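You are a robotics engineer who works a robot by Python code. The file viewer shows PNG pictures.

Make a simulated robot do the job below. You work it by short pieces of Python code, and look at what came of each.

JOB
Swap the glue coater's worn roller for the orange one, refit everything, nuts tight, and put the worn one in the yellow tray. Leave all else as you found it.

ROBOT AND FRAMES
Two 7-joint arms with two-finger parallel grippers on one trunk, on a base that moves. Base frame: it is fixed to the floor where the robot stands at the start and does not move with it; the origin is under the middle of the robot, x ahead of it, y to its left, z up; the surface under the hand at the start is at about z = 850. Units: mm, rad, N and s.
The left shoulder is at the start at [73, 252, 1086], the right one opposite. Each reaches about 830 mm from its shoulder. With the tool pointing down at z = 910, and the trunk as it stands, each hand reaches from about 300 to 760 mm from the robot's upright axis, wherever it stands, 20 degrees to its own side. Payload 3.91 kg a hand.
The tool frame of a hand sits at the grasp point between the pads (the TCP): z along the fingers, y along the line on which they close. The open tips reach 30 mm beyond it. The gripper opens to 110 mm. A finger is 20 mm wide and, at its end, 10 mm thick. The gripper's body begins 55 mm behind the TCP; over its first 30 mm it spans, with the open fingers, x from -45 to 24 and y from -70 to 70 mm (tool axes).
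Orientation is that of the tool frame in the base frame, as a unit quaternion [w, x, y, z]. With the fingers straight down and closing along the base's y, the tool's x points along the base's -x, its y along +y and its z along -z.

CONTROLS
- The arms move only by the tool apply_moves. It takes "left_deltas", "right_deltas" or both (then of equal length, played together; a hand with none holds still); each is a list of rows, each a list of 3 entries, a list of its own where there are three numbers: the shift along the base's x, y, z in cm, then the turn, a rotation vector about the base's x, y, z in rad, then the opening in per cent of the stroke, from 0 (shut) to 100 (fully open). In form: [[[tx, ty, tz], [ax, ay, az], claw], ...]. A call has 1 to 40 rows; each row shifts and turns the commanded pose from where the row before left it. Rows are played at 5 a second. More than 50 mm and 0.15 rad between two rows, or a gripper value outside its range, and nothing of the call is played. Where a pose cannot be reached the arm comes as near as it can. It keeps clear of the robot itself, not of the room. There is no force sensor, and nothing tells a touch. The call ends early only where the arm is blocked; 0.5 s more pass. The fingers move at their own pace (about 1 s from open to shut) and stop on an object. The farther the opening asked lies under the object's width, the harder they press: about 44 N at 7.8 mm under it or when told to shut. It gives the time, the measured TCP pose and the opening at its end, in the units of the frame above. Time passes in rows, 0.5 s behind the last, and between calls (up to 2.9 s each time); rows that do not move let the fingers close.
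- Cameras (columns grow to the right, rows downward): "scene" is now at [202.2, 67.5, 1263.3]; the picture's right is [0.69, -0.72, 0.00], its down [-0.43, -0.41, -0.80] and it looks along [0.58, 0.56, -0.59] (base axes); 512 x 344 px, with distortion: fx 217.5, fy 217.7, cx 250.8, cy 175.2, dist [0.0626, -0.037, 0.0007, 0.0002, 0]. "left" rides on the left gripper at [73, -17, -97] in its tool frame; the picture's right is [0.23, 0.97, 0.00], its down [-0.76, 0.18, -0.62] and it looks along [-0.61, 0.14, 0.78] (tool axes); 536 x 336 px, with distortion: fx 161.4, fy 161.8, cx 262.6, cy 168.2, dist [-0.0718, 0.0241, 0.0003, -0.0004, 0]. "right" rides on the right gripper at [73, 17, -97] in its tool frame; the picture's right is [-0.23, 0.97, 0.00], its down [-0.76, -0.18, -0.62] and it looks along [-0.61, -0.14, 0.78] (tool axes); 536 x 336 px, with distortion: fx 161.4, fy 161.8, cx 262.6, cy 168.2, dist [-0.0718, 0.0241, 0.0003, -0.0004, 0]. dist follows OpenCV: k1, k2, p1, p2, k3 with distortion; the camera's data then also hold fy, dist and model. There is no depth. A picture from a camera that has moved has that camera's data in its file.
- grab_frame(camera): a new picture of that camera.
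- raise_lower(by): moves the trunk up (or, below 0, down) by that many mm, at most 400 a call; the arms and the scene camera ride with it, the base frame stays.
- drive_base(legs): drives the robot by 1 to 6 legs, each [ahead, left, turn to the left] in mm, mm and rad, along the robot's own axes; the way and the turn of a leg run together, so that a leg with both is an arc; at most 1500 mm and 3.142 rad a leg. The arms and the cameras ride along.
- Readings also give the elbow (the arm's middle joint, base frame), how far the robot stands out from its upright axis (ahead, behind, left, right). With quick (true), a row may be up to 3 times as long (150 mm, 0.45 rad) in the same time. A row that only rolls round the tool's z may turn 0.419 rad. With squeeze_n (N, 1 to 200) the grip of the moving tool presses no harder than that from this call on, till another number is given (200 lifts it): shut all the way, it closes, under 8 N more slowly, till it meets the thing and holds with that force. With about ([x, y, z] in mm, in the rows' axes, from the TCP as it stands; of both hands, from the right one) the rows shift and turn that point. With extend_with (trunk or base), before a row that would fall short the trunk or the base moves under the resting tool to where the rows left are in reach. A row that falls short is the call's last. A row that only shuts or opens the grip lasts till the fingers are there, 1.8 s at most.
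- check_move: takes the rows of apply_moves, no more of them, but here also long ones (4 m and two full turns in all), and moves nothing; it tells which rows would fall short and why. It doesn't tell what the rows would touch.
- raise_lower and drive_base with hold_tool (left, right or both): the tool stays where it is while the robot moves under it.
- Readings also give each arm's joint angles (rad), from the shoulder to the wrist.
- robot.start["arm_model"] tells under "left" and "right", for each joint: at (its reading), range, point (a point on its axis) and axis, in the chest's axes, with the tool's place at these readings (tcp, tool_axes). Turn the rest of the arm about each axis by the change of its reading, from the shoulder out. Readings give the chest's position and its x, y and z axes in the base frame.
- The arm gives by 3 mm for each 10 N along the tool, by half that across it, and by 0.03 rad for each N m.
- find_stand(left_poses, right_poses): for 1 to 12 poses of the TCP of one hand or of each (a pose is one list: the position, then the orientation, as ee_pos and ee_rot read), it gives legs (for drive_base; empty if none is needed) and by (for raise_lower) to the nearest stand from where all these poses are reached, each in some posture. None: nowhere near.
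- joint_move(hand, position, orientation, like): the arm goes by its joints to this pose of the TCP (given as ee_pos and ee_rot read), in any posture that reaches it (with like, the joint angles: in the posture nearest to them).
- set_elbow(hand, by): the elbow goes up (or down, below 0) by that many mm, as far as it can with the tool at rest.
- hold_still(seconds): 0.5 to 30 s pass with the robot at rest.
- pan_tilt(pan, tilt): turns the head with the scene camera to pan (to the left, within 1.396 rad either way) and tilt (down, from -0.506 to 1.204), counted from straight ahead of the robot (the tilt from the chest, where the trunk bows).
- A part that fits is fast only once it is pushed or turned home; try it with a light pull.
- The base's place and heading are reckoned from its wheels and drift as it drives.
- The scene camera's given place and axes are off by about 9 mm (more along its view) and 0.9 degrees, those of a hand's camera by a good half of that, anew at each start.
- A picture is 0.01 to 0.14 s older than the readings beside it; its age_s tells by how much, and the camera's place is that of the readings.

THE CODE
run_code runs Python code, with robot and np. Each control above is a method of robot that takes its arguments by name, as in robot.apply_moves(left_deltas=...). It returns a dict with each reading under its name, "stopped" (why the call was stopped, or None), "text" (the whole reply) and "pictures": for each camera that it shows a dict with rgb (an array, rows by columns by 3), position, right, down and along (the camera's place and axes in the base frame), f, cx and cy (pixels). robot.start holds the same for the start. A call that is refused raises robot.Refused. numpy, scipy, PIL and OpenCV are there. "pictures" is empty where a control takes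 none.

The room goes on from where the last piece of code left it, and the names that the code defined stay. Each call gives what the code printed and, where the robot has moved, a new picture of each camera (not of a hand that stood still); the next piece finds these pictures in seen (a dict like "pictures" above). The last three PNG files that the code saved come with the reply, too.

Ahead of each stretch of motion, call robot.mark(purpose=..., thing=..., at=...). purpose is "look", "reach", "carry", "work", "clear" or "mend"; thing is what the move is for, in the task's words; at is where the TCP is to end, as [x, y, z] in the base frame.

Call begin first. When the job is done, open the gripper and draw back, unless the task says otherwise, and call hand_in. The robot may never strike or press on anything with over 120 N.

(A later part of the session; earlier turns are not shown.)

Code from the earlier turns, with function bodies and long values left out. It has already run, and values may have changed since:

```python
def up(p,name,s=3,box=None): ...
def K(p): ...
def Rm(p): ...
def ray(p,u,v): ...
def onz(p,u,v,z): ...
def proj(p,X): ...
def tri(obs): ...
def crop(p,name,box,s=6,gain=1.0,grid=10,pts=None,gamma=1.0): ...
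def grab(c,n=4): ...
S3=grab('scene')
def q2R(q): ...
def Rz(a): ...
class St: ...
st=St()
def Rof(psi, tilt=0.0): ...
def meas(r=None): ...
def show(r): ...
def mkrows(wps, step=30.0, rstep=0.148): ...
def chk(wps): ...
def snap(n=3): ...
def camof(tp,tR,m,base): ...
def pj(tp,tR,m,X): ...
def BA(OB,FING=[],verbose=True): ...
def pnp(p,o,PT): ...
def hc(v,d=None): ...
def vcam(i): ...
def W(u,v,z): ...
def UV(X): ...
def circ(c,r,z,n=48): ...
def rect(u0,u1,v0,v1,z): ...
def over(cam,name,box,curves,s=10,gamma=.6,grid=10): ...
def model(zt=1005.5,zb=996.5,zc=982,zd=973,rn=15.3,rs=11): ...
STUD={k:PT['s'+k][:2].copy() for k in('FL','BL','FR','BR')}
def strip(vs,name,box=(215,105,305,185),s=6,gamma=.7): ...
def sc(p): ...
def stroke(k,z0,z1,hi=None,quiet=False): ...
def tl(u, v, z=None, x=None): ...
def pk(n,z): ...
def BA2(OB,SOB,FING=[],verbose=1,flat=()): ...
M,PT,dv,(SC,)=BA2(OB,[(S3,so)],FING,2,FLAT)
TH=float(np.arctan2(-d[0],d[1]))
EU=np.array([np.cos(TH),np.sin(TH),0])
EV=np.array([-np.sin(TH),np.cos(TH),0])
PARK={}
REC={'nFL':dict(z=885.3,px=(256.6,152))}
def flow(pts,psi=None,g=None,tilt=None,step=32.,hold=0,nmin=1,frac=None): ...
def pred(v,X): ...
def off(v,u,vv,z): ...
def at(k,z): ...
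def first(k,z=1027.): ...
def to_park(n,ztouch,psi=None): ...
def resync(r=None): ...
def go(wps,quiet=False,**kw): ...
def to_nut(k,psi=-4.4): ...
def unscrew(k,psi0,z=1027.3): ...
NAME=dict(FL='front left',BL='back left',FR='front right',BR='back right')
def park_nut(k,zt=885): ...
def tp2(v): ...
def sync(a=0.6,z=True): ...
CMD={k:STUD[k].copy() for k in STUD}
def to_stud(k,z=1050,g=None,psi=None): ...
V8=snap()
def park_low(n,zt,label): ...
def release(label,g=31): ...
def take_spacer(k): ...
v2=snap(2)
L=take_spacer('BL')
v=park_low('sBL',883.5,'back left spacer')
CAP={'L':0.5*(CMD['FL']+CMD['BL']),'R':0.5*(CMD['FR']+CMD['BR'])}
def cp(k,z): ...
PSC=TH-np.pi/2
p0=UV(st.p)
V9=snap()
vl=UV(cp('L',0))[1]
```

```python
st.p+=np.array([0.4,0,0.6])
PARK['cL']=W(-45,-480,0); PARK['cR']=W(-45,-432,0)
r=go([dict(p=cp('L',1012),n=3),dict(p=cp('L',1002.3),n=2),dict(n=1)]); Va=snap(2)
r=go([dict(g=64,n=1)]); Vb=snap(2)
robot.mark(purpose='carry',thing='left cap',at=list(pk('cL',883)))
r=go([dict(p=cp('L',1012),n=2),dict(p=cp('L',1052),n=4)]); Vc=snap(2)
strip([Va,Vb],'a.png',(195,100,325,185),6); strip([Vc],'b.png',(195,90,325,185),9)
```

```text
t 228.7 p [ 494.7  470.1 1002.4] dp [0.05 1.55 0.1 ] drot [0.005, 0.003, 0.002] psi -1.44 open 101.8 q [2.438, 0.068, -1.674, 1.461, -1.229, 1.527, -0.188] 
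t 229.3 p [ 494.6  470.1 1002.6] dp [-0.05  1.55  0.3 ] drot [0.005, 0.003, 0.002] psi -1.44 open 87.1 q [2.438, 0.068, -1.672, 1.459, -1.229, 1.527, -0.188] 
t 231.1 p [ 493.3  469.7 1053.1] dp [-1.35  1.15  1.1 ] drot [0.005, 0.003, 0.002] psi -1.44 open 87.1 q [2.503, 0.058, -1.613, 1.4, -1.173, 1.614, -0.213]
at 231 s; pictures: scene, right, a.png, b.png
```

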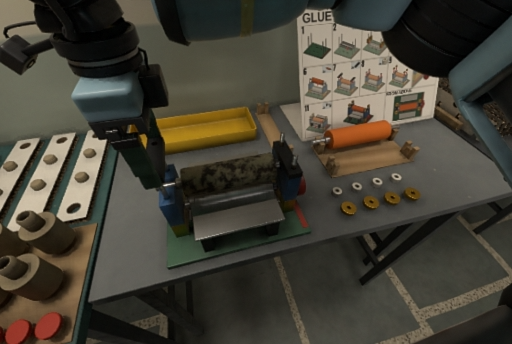

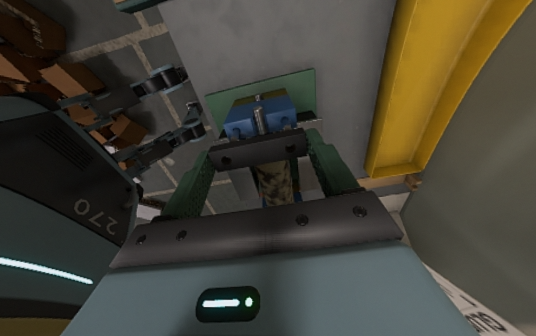

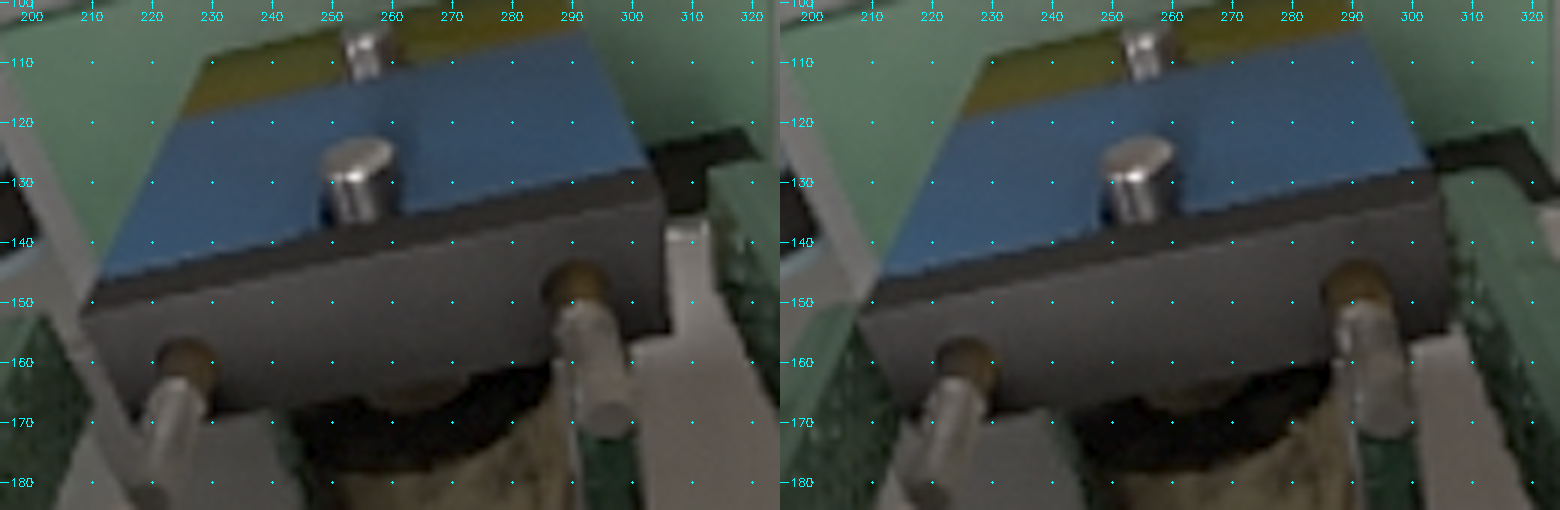

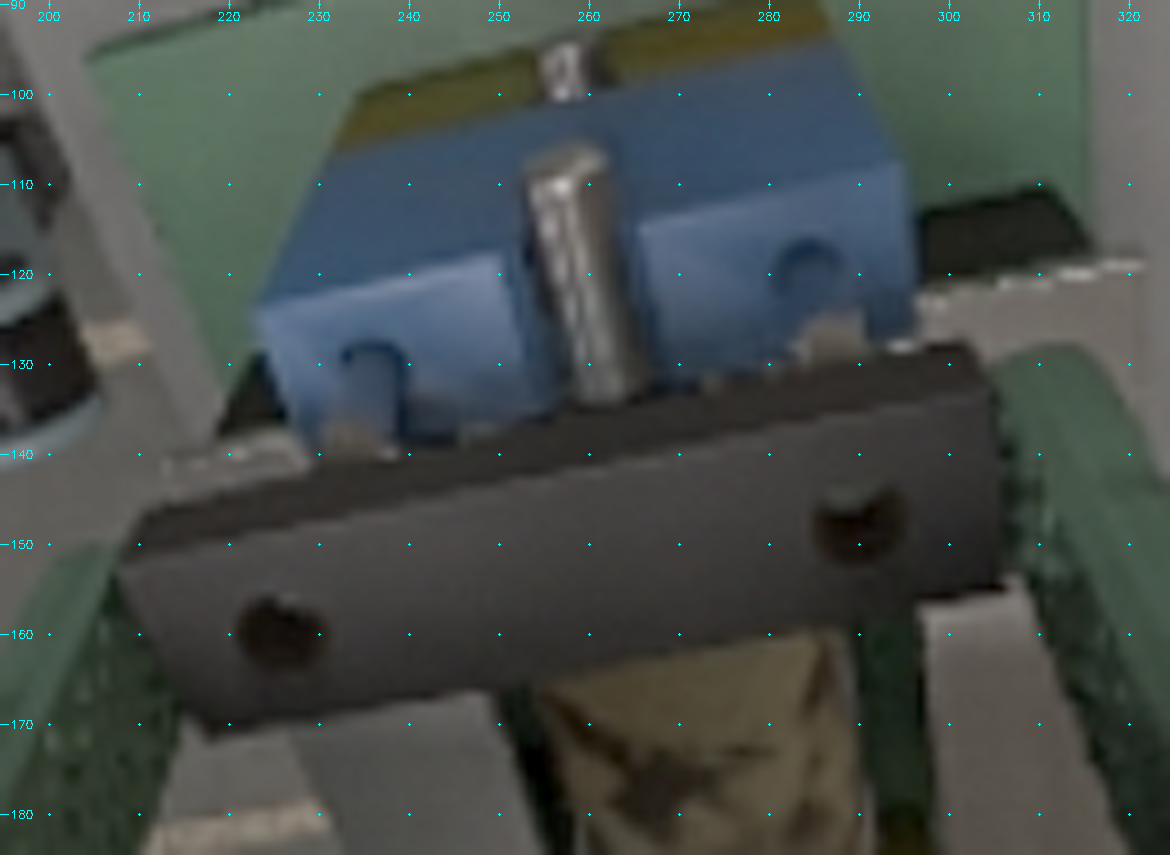

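```python
for z in (22.5,25): print(z,[tl(*p,z=z) for p in ((226,160),(290,147.5),(207.7,152.3),(217.5,172),(304.5,132.5),(306.5,154.8))])
VcapL=Vc; VcapL0=Vb
def park_cap(k,zt=882):
    n='c'+k; b=UV(pk(n,0)); a=UV(st.p)
    pts=[W(a[0],a[1]-30,1066)]
    if a[1]>0: pts+=[W(-10,-100,1070)]
    pts+=[W(-30,-230,1050),W(b[0],b[1]+25,955),pk(n,zt+18)]
    go(flow(pts,step=34)+[dict(p=pk(n,zt+6),n=1),dict(p=pk(n,zt),n=2),dict(n=1)])
    v=snap(2); REC[n]=dict(p=v['tp'],v=v,cmd=st.p.copy()); return v
v=park_cap('L')
strip([v],'a.png',(195,100,325,185),6)
```

```text
22.5 [array([ -0.57, -29.01,  22.5 ]), array([-0.64, 29.18, 22.5 ]), array([ 11.01, -41.76,  22.5 ]), array([-12.09, -42.23,  22.5 ]), array([10.8, 42.4, 22.5]), array([-11.46,  42.63,  22.5 ])]
25 [array([ -2.18, -30.1 ,  25.  ]), array([-2.25, 29.32, 25.  ]), array([  9.64, -43.11,  25.  ]), array([-13.95, -43.59,  25.  ]), array([ 9.43, 42.82, 25.  ]), array([-13.3 ,  43.06,  25.  ])]
t 235.8 p [ 525.6 -115.9  883.9] dp [0.29 0.65 1.9 ] drot [0.005, 0.003, 0.002] psi -1.44 open 87.1 q [2.217, 1.515, -1.728, 1.773, -1.569, 1.525, -1.3]
at 236 s; pictures: scene, right, a.png
```

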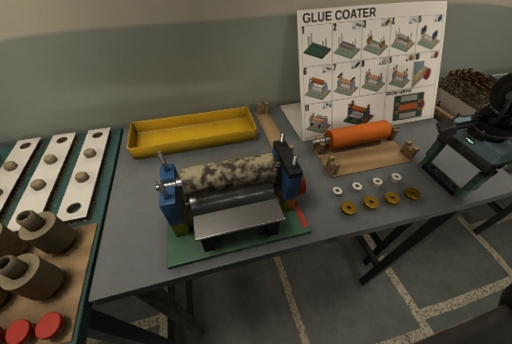

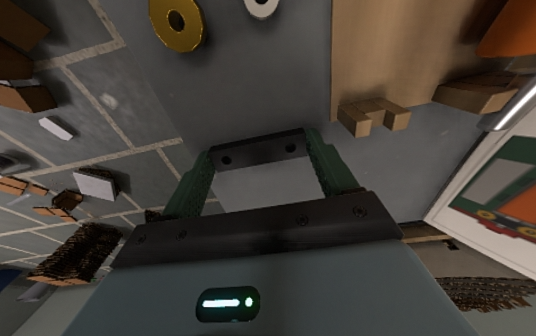

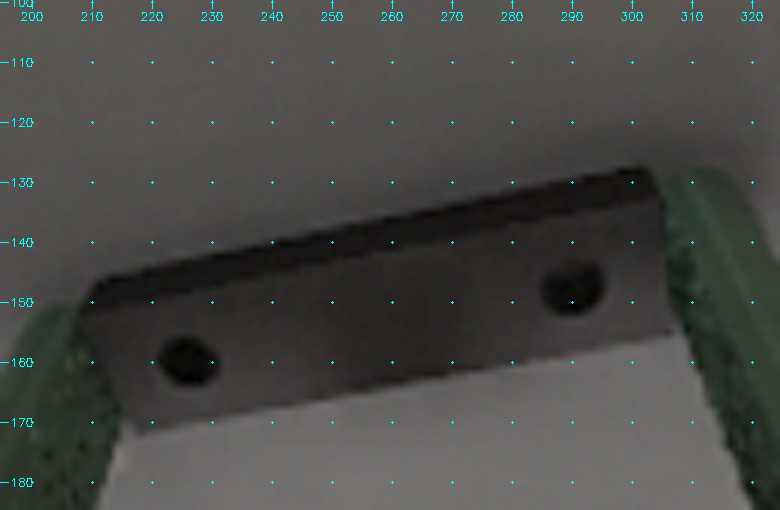

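```python
release('left cap',92)
robot.mark(purpose='reach',thing='right cap',at=list(cp('R',1002)))
p0=UV(st.p)
r=go(flow([W(p0[0],p0[1],950),W(-25,-340,1030),W(-5,-170,1064),cp('R',1048)],step=34)+[dict(p=cp('R',1015),n=3),dict(p=cp('R',1002),n=2),dict(n=1)]); Va=snap(2)
r=go([dict(g=64,n=1)]); VcapR0=snap(2)
assert 84<r['right_opening']<90
robot.mark(purpose='carry',thing='right cap',at=list(pk('cR',883)))
r=go([dict(p=cp('R',1012),n=2),dict(p=cp('R',1052),n=4)]); VcapR=snap(2)
strip([Va,VcapR0],'a.png',(195,100,325,185),6); strip([VcapR],'b.png',(195,90,325,185),9)
```

```text
t 236.4 p [ 525.  -115.1  880.9] dp [-0.31  1.45 -1.1 ] drot [0.004, 0.005, 0.002] psi -1.44 open 101.2 q [2.213, 1.518, -1.731, 1.778, -1.571, 1.518, -1.297] 
t 240.6 p [ 522.1  263.2 1001.1] dp [ 0.56  1.53 -0.9 ] drot [0.005, 0.003, 0.002] psi -1.44 open 101.2 q [2.435, 0.667, -1.665, 1.88, -1.288, 1.593, -0.353] 
t 241.2 p [ 522.   263.1 1001. ] dp [ 0.46  1.43 -1.  ] drot [0.005, 0.003, 0.002] psi -1.44 open 87.3 q [2.435, 0.667, -1.665, 1.88, -1.288, 1.593, -0.353] 
t 243.2 p [ 521.8  263.3 1052.3] dp [0.26 1.63 0.3 ] drot [0.005, 0.003, 0.002] psi -1.44 open 87.3 q [2.506, 0.648, -1.623, 1.819, -1.208, 1.674, -0.375]
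at 243 s; pictures: scene, right, a.png, b.png
```

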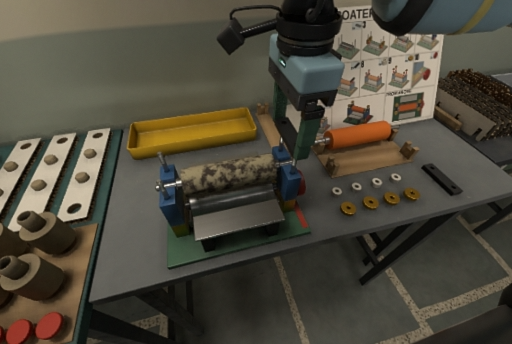

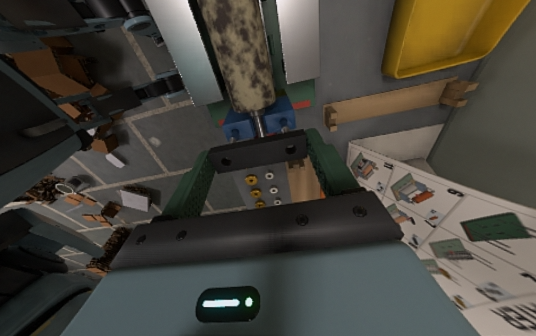

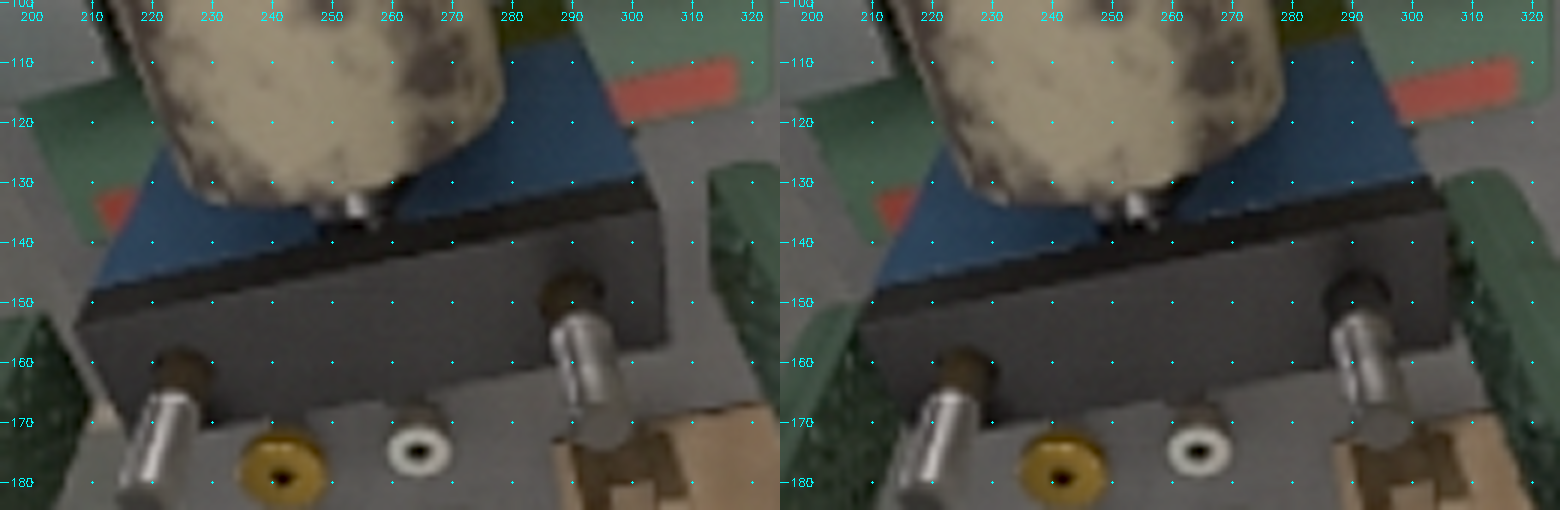

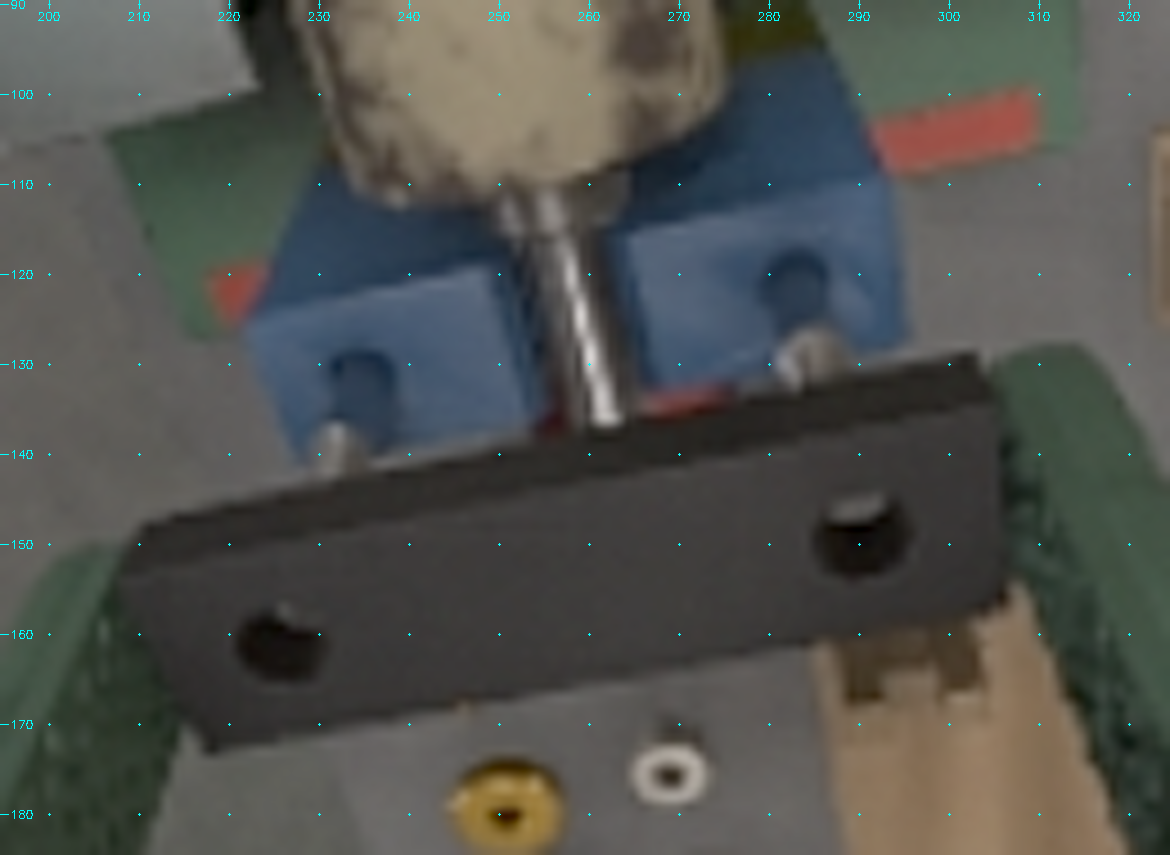

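```python
st.p+=np.array([0.2,1.1,-0.2])
v=park_cap('R',882); release('right cap',92); Vrack=snap(3)
S7=grab('scene',4)
crop(Vrack,'a.png',(0,0,536,230),3,grid=20,gamma=.7)
crop(S7,'b.png',(115,95,320,240),7,gamma=.7)
```

```text
t 246.5 p [518.3 -67.  882.6] dp [-0.82  1.95  0.6 ] drot [0.003, 0.003, 0.002] psi -1.44 open 87.3 q [2.204, 1.482, -1.717, 1.895, -1.573, 1.522, -1.145] 
t 247.1 p [518.5 -68.3 881.7] dp [-0.62  0.65 -0.3 ] drot [0.003, 0.003, 0.002] psi -1.44 open 101.0 q [2.203, 1.482, -1.719, 1.895, -1.574, 1.518, -1.145]
at 247 s; pictures: scene, right, a.png, b.png
```

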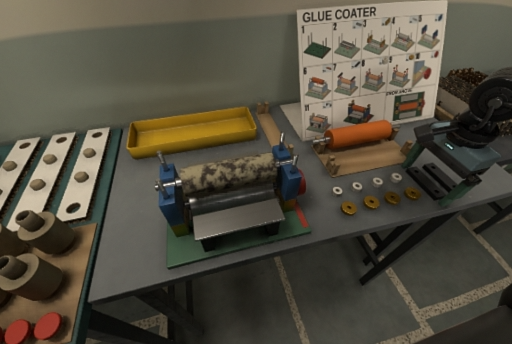

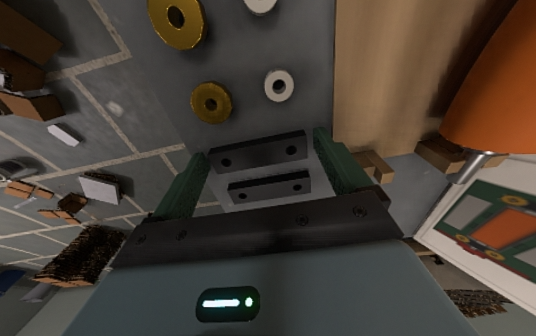

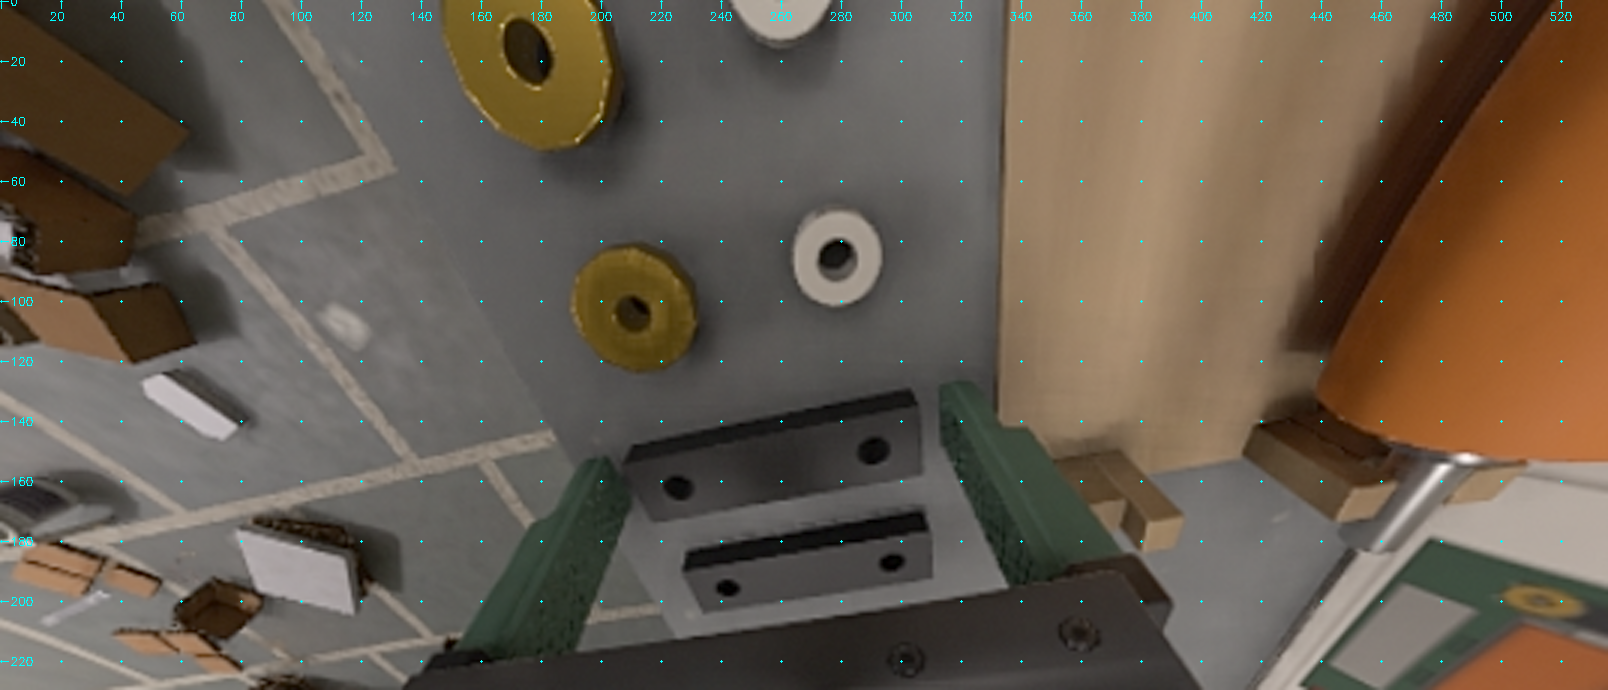

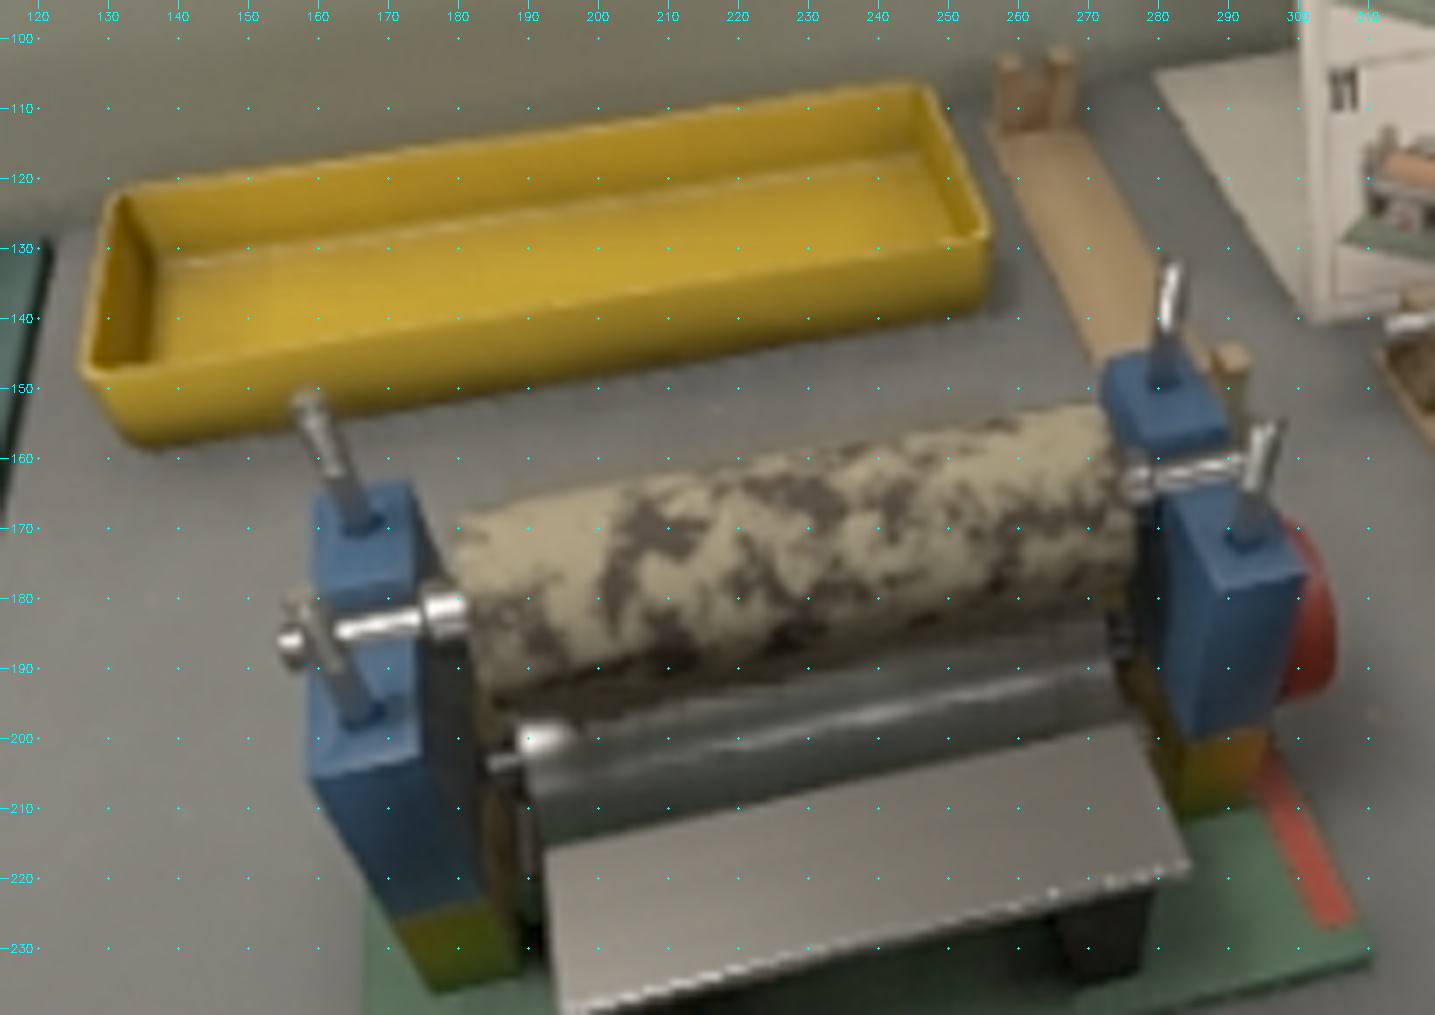

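```python
def sc(p):
    Rg=Rm(p); R3=Rm(S3); c=dict(p)
    c['position']=p['position']+Rg@R3.T@(SC['position']-S3['position']); R=Rg@R3.T@Rm(SC); c['right'],c['down'],c['along']=R.T; return c
def ring(u,v,z,r,ang=0.,dv_=0.,n=48):
    a=np.linspace(0,2*np.pi,n); ev=np.cos(ang)*EV-np.sin(ang)*EU; eu=np.cos(ang)*EU+np.sin(ang)*EV
    return W(u,v,z)+dv_*ev+r*np.outer(np.cos(a),eu)+r*np.outer(np.sin(a),[0,0,1])
def roller(u,v,z,ang=0.,R=24,h=80,hc_=91,hs=126):
    return [ring(u,v,z,R,ang,h),ring(u,v,z,R,ang,-h),ring(u,v,z,8,ang,hc_),ring(u,v,z,8,ang,-hc_),ring(u,v,z,5,ang,hs),ring(u,v,z,5,ang,-hs)]
m=roller(0,0,962)
over(sc(S7),'a.png',(145,135,305,215),m,9)
over(hc(V8),'b.png',(235,70,475,175),m,6)
over(hc(VcapL0),'c.png',(220,110,310,215),m,9)
for n,(u,v) in dict(FL=(126.5,147.7),FR=(255.7,128.3),BL=(130.5,121.5),BR=(247,106.3)).items(): print(n,UV(onz(sc(S7),u,v,882)),UV(onz(sc(S7),u,v,886)))
for n,(u,v) in dict(FL=(134,158.5),FR=(254.5,138.5)).items(): print(n,UV(onz(sc(S7),u,v,850)))
```

```text
FL [216.66 221.5  882.  ] [211.42 219.34 886.  ]
FR [ 213.64 -107.31  882.  ] [ 208.43 -105.84  886.  ]
BL [329.78 222.66 882.  ] [323.28 220.48 886.  ]
BR [ 326.3 -110.5  882. ] [ 319.85 -108.99  886.  ]
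FL [210.05 216.07 850.  ]
FR [ 210.6 -103.4  850. ]
at 247 s; pictures: a.png, b.png, c.png
```

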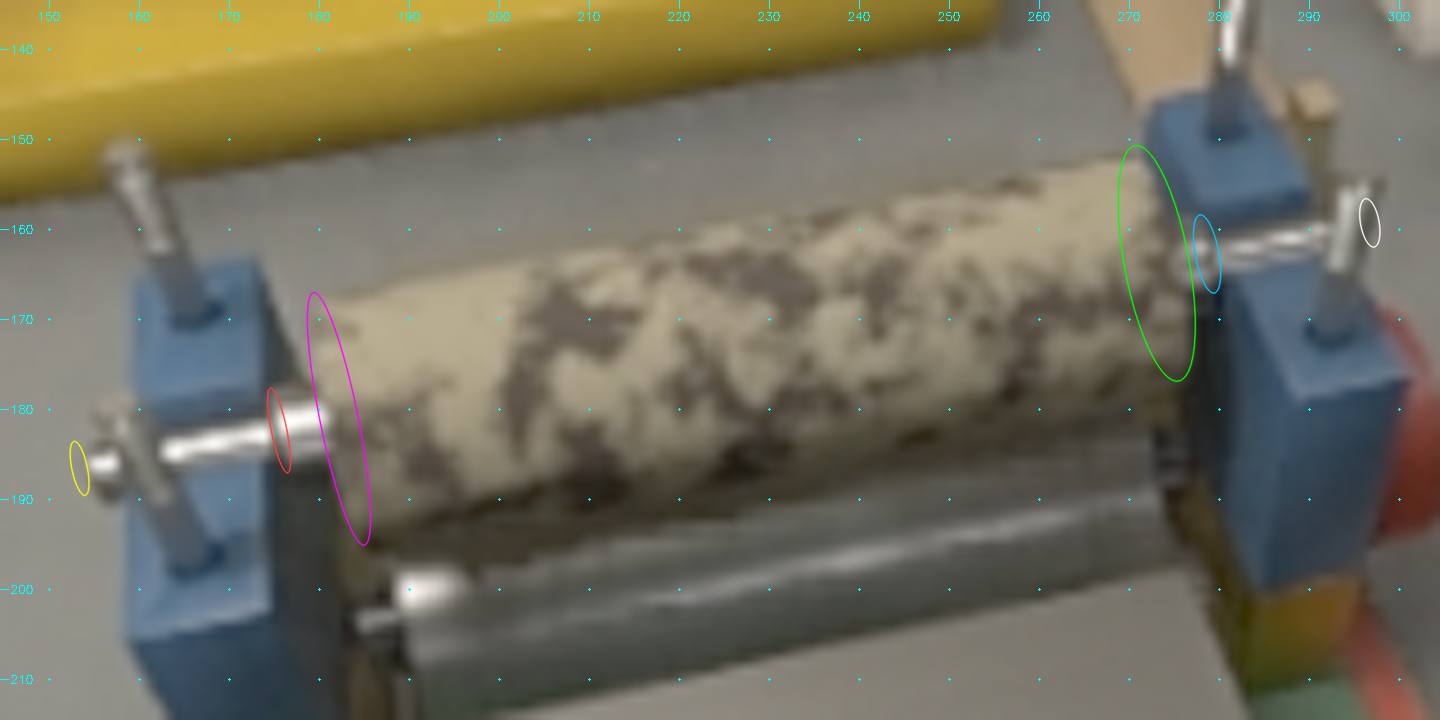

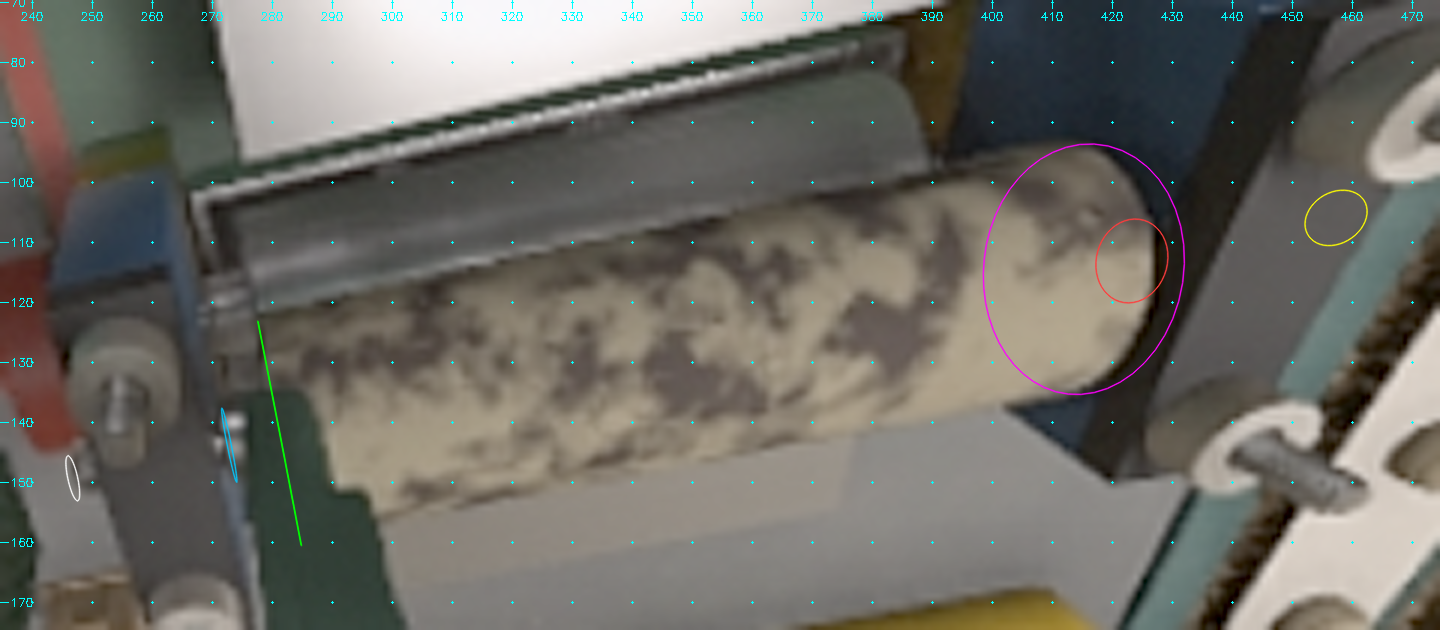

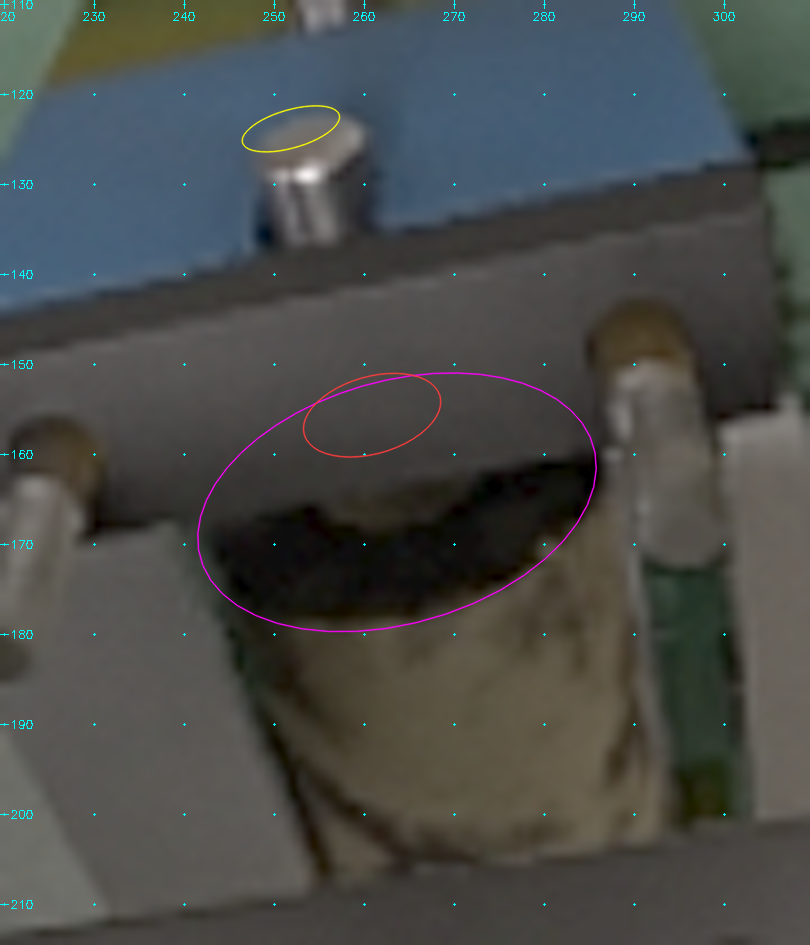

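```python
PH=TH
print('wall',UV(onz(sc(S7),123,128.5,850)),UV(onz(sc(S7),275,105.5,850)))
def tcp_for(axis,tilt,d=23.): return np.array(axis)-Rof(PSC,tilt)[:,2]*d
for t in (0.25,0.35,0.45):
    print(t); chk([dict(p=W(-30,-350,1050)),dict(p=W(0,0,1070)),dict(p=W(0,0,983)),dict(p=W(0,0,1070)),dict(p=W(120,25,1060),tilt=t*.7),dict(p=tcp_for(W(255,38,960),t),tilt=t),dict(p=tcp_for(W(264,38,876),t))])
```

```text
wall [350.23 257.57 850.  ] [ 358.49 -213.87  850.  ]
0.25
right hand would fall short: row 7, 8 (row 7: the arm would meet the robot's body; short by 20.0 mm and 0.017 rad; no clear posture reaches the last pose from here; it does with the base 100.0 mm ahead and 0.0 to the left; it does with the tool turned by [0.401, -0.314, 0.087] rad about the base axes; with extend_with the robot looks for a place from which the rows are in reach)
0.35
every row is in reach
0.45
every row is in reach
at 247 s; pictures: scene
```

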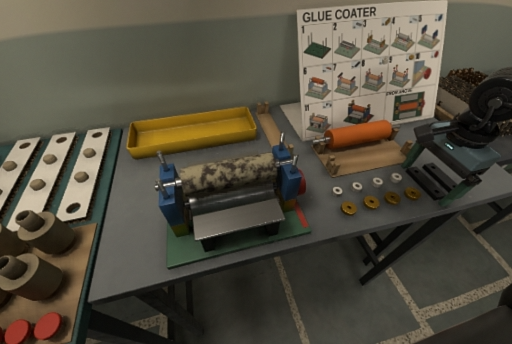

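```python
robot.mark(purpose='reach',thing='worn roller',at=list(W(0,0,982)))
p0=UV(st.p)
r=go(flow([W(p0[0],p0[1],950),W(-25,-310,1035),W(-5,-110,1068),W(0,-15,1050),W(0,0,1030)],step=34,g=62,hold=60)+[dict(p=W(0,0,1022),n=2)]); Va=snap(3)
over(hc(Va),'a.png',(170,20,350,215),roller(0,0,960,R=23.5,hs=124),6)
```

```text
t 251.5 p [ 508.3  365.1 1020.4] dp [ 0.22 -0.14 -1.6 ] drot [-0.0, 0.006, -0.0] psi -1.44 open 68.0 q [2.445, 0.368, -1.634, 1.702, -1.243, 1.592, -0.229]
at 252 s; pictures: scene, right, a.png
```

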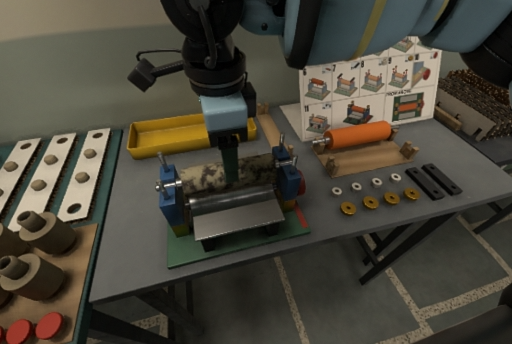

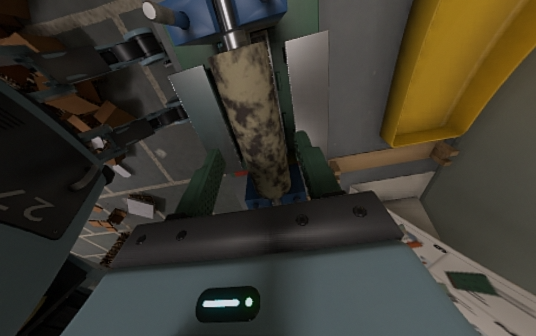

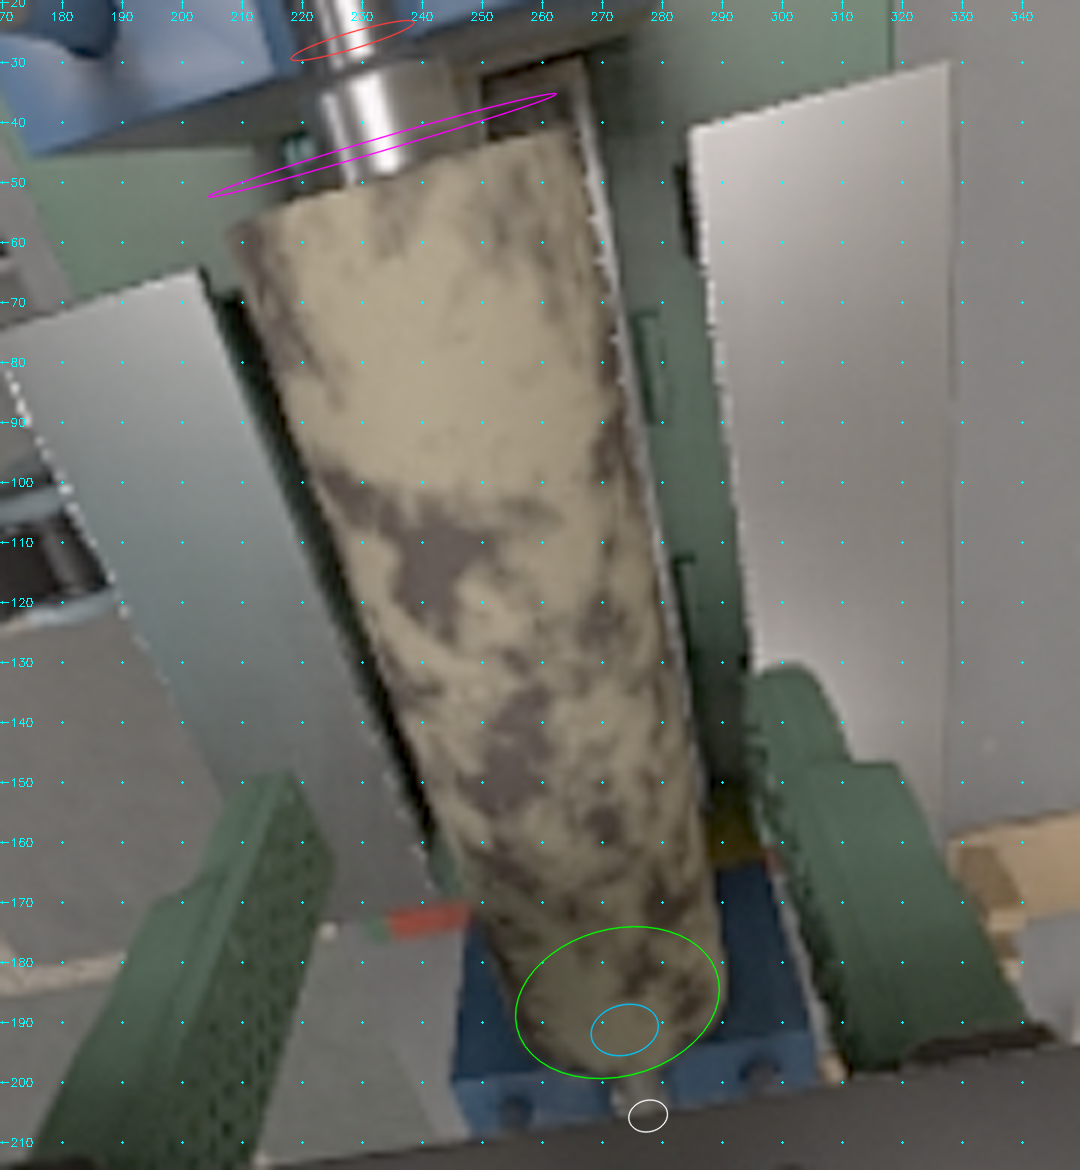

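```python
Vpre_old=Va
r=go([dict(p=W(1,0,992),n=3),dict(p=W(1,0,983),n=2),dict(n=1)]); Vold_open=snap(3)
r=go([dict(g=30,n=1)]); Vold_grip=snap(3)
robot.mark(purpose='carry',thing='worn roller',at=list(tcp_for(W(264,42,876),0.42)))
r=go([dict(p=W(1,0,993),n=2),dict(p=W(1,0,1070),n=5)]); Vold_up=snap(3); S8=grab('scene',3)
over(hc(Vold_grip),'a.png',(170,0,350,215),roller(0,0,960,R=23.5,h=76,hc_=88,hs=124),5)
crop(Vold_up,'b.png',(150,0,370,215),5,gamma=.7)
crop(S8,'c.png',(115,75,330,240),6,gamma=.7)
```

```text
t 252.9 p [508.1 366.7 982.8] dp [-0.97  1.33 -0.2 ] drot [0.002, 0.006, -0.0] psi -1.44 open 68.0 q [2.384, 0.375, -1.667, 1.744, -1.307, 1.536, -0.206] 
t 253.5 p [508.4 366.7 982.8] dp [-0.67  1.33 -0.2 ] drot [0.002, 0.006, -0.0] psi -1.44 open 48.8 q [2.384, 0.375, -1.667, 1.742, -1.307, 1.536, -0.208] 
t 255.3 p [ 509.2  365.3 1067.6] dp [ 0.13 -0.07 -2.4 ] drot [-0.0, 0.006, 0.002] psi -1.44 open 48.8 q [2.525, 0.353, -1.588, 1.628, -1.166, 1.674, -0.264]
at 255 s; pictures: scene, right, a.png, b.png, c.png
```

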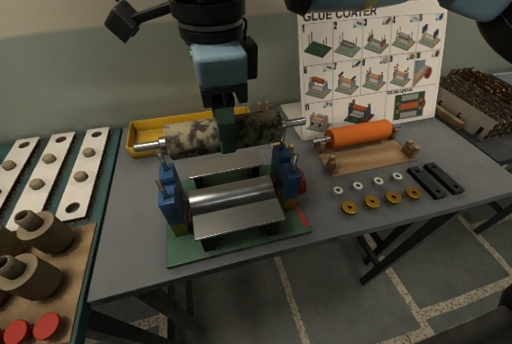

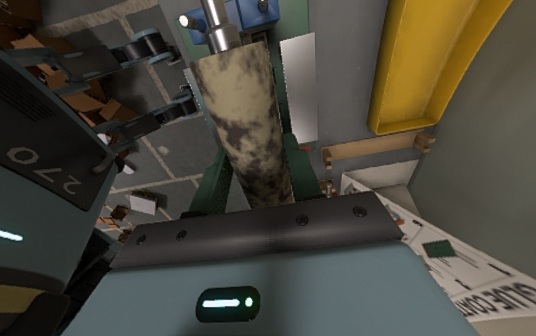

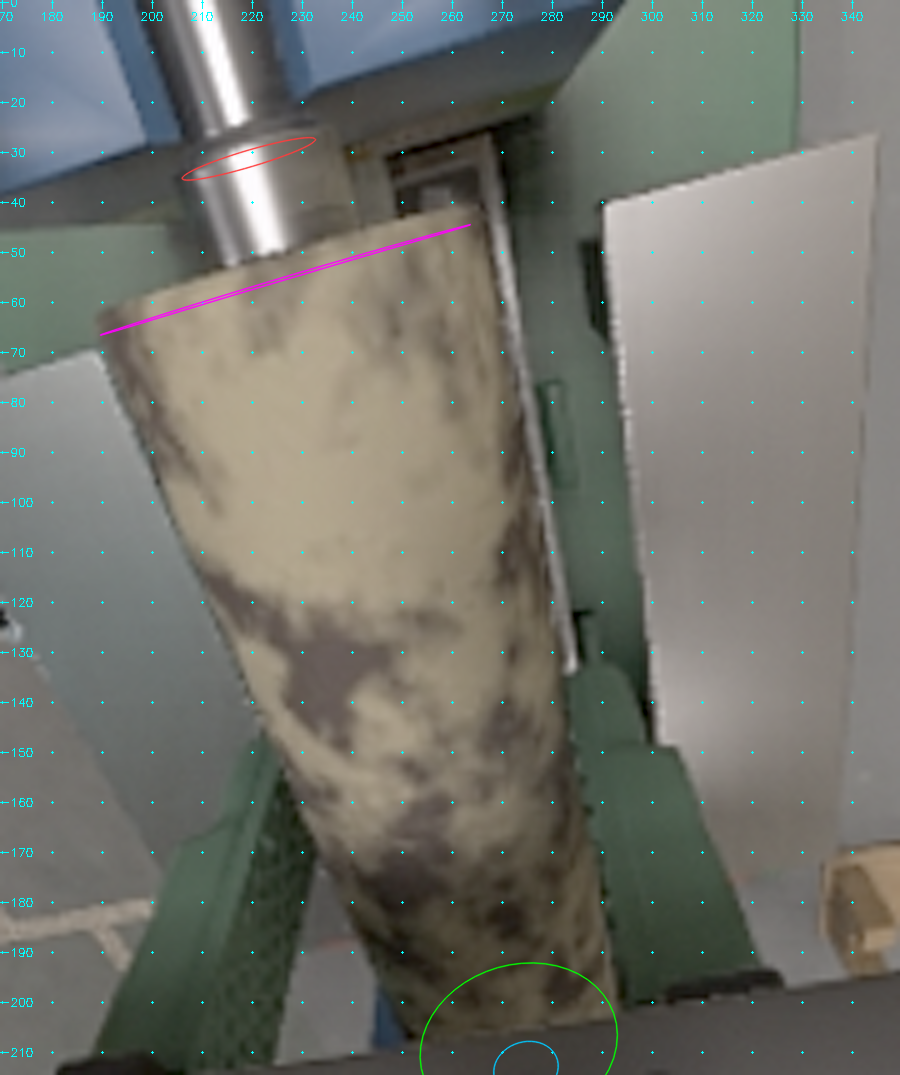

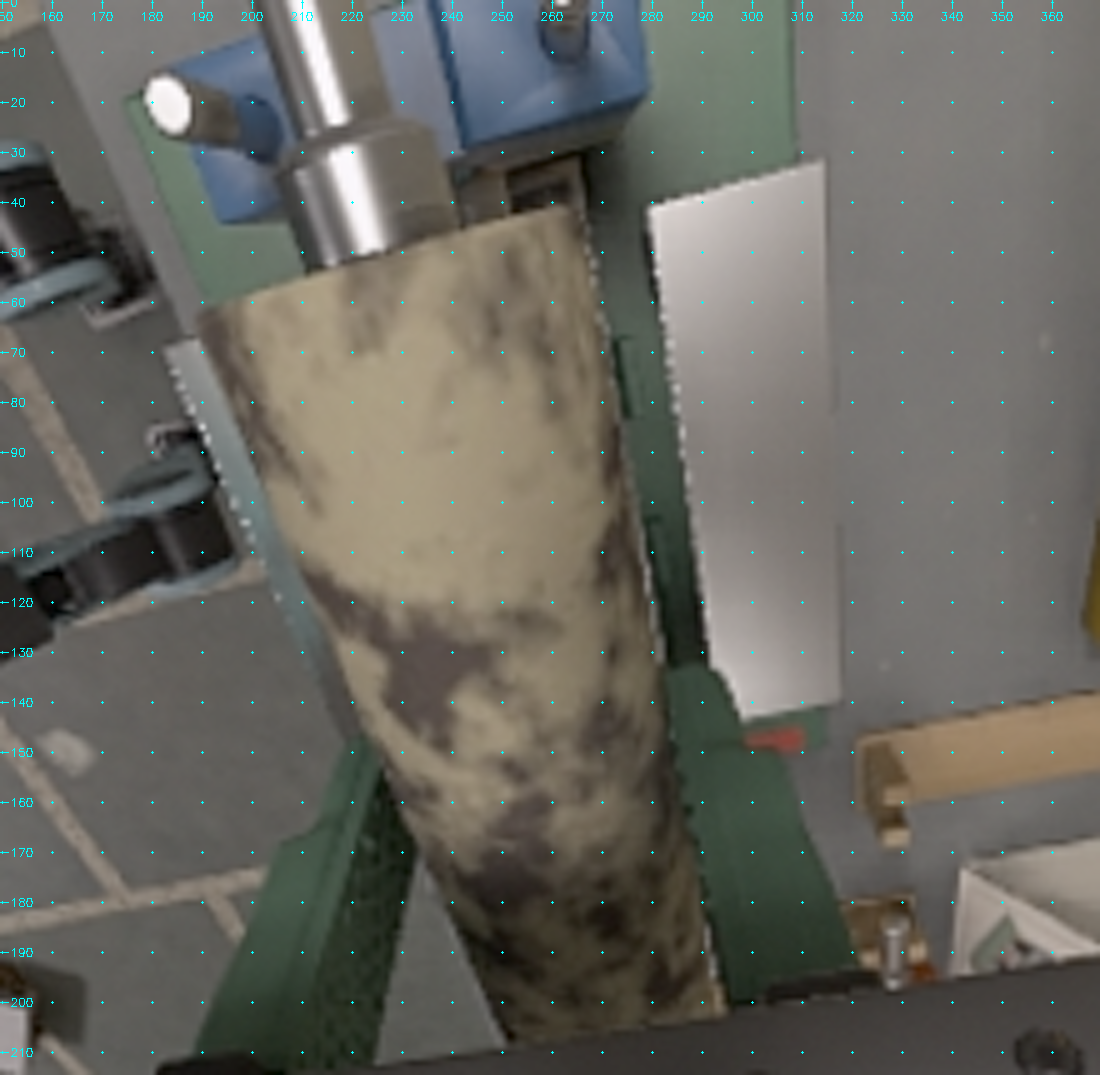

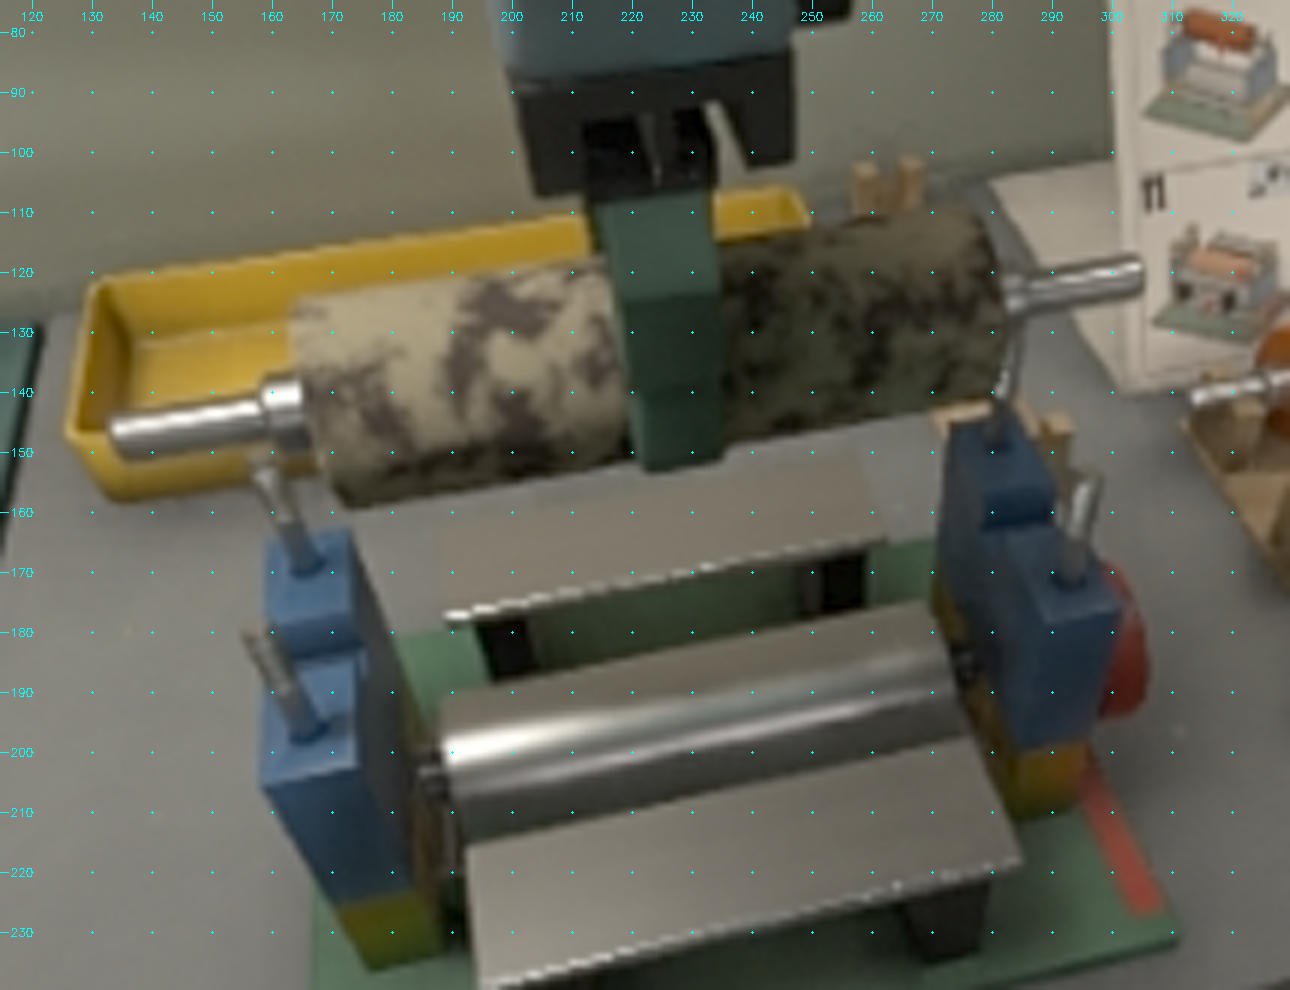

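```python
TT=0.42
r=go(flow([W(70,15,1068),W(170,35,1030),tcp_for(W(256,44,945),TT)],tilt=TT,step=30)); Va=snap(3); S8=grab('scene',3); print(r['text']); print('elbow',UV(r['right_elbow']))
tray=[rect(209,321,-107,220,885),rect(212,318,-104,217,852)]
over(hc(Va),'a.png',(100,0,440,230),tray,4,grid=20)
crop(S8,'b.png',(0,0,512,300),3,gamma=.7,grid=50)
```

```text
t 257.8 p [745.9 443.8 969.5] dp [-1.08  3.14  3.5 ] drot [0.001, 0.0, 0.001] psi -1.44 open 48.8 q [2.258, -0.08, -1.752, 0.675, -1.62, 1.271, -0.768] 
time_s: 257.8
left_ee_pos: [311.9, 825.8, 1147.2]
left_ee_rot: [-0.001, -0.074, 0.997, 0.0]
left_opening: 109.8
left_joint angles: [0.737, 2.119, 0.202, 1.941, 2.234, -1.728, 0.426]
left_elbow: [19.7, 883.8, 1272.4]
right_ee_pos: [745.9, 443.8, 969.5]
right_ee_rot: [0.137, 0.645, 0.735, 0.157]
right_opening: 48.8
right_joint angles: [2.258, -0.08, -1.752, 0.675, -1.62, 1.271, -0.768]
right_elbow: [455.4, 213.6, 1137.3]
right joints allow a turn about the tool's z of: [3.665, -2.094]
trunk travel left (down, up): [-352.0, 163.0]
robot x, y, heading: [27.7, 351.6, 0.146]
stands out: [766.0, 305.0, 612.0, 311.0]
chest position: [84.0, 358.4, 1098.7]
chest axes: [[0.8525, 0.1239, -0.5078], [-0.1438, 0.9896, 0.0001], [0.5025, 0.0729, 0.8615]]
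head pan, tilt: [-0.25, 0.852]
elbow [ -71.78 -143.59 1137.3 ]
at 258 s; pictures: scene, right, a.png, b.png
```

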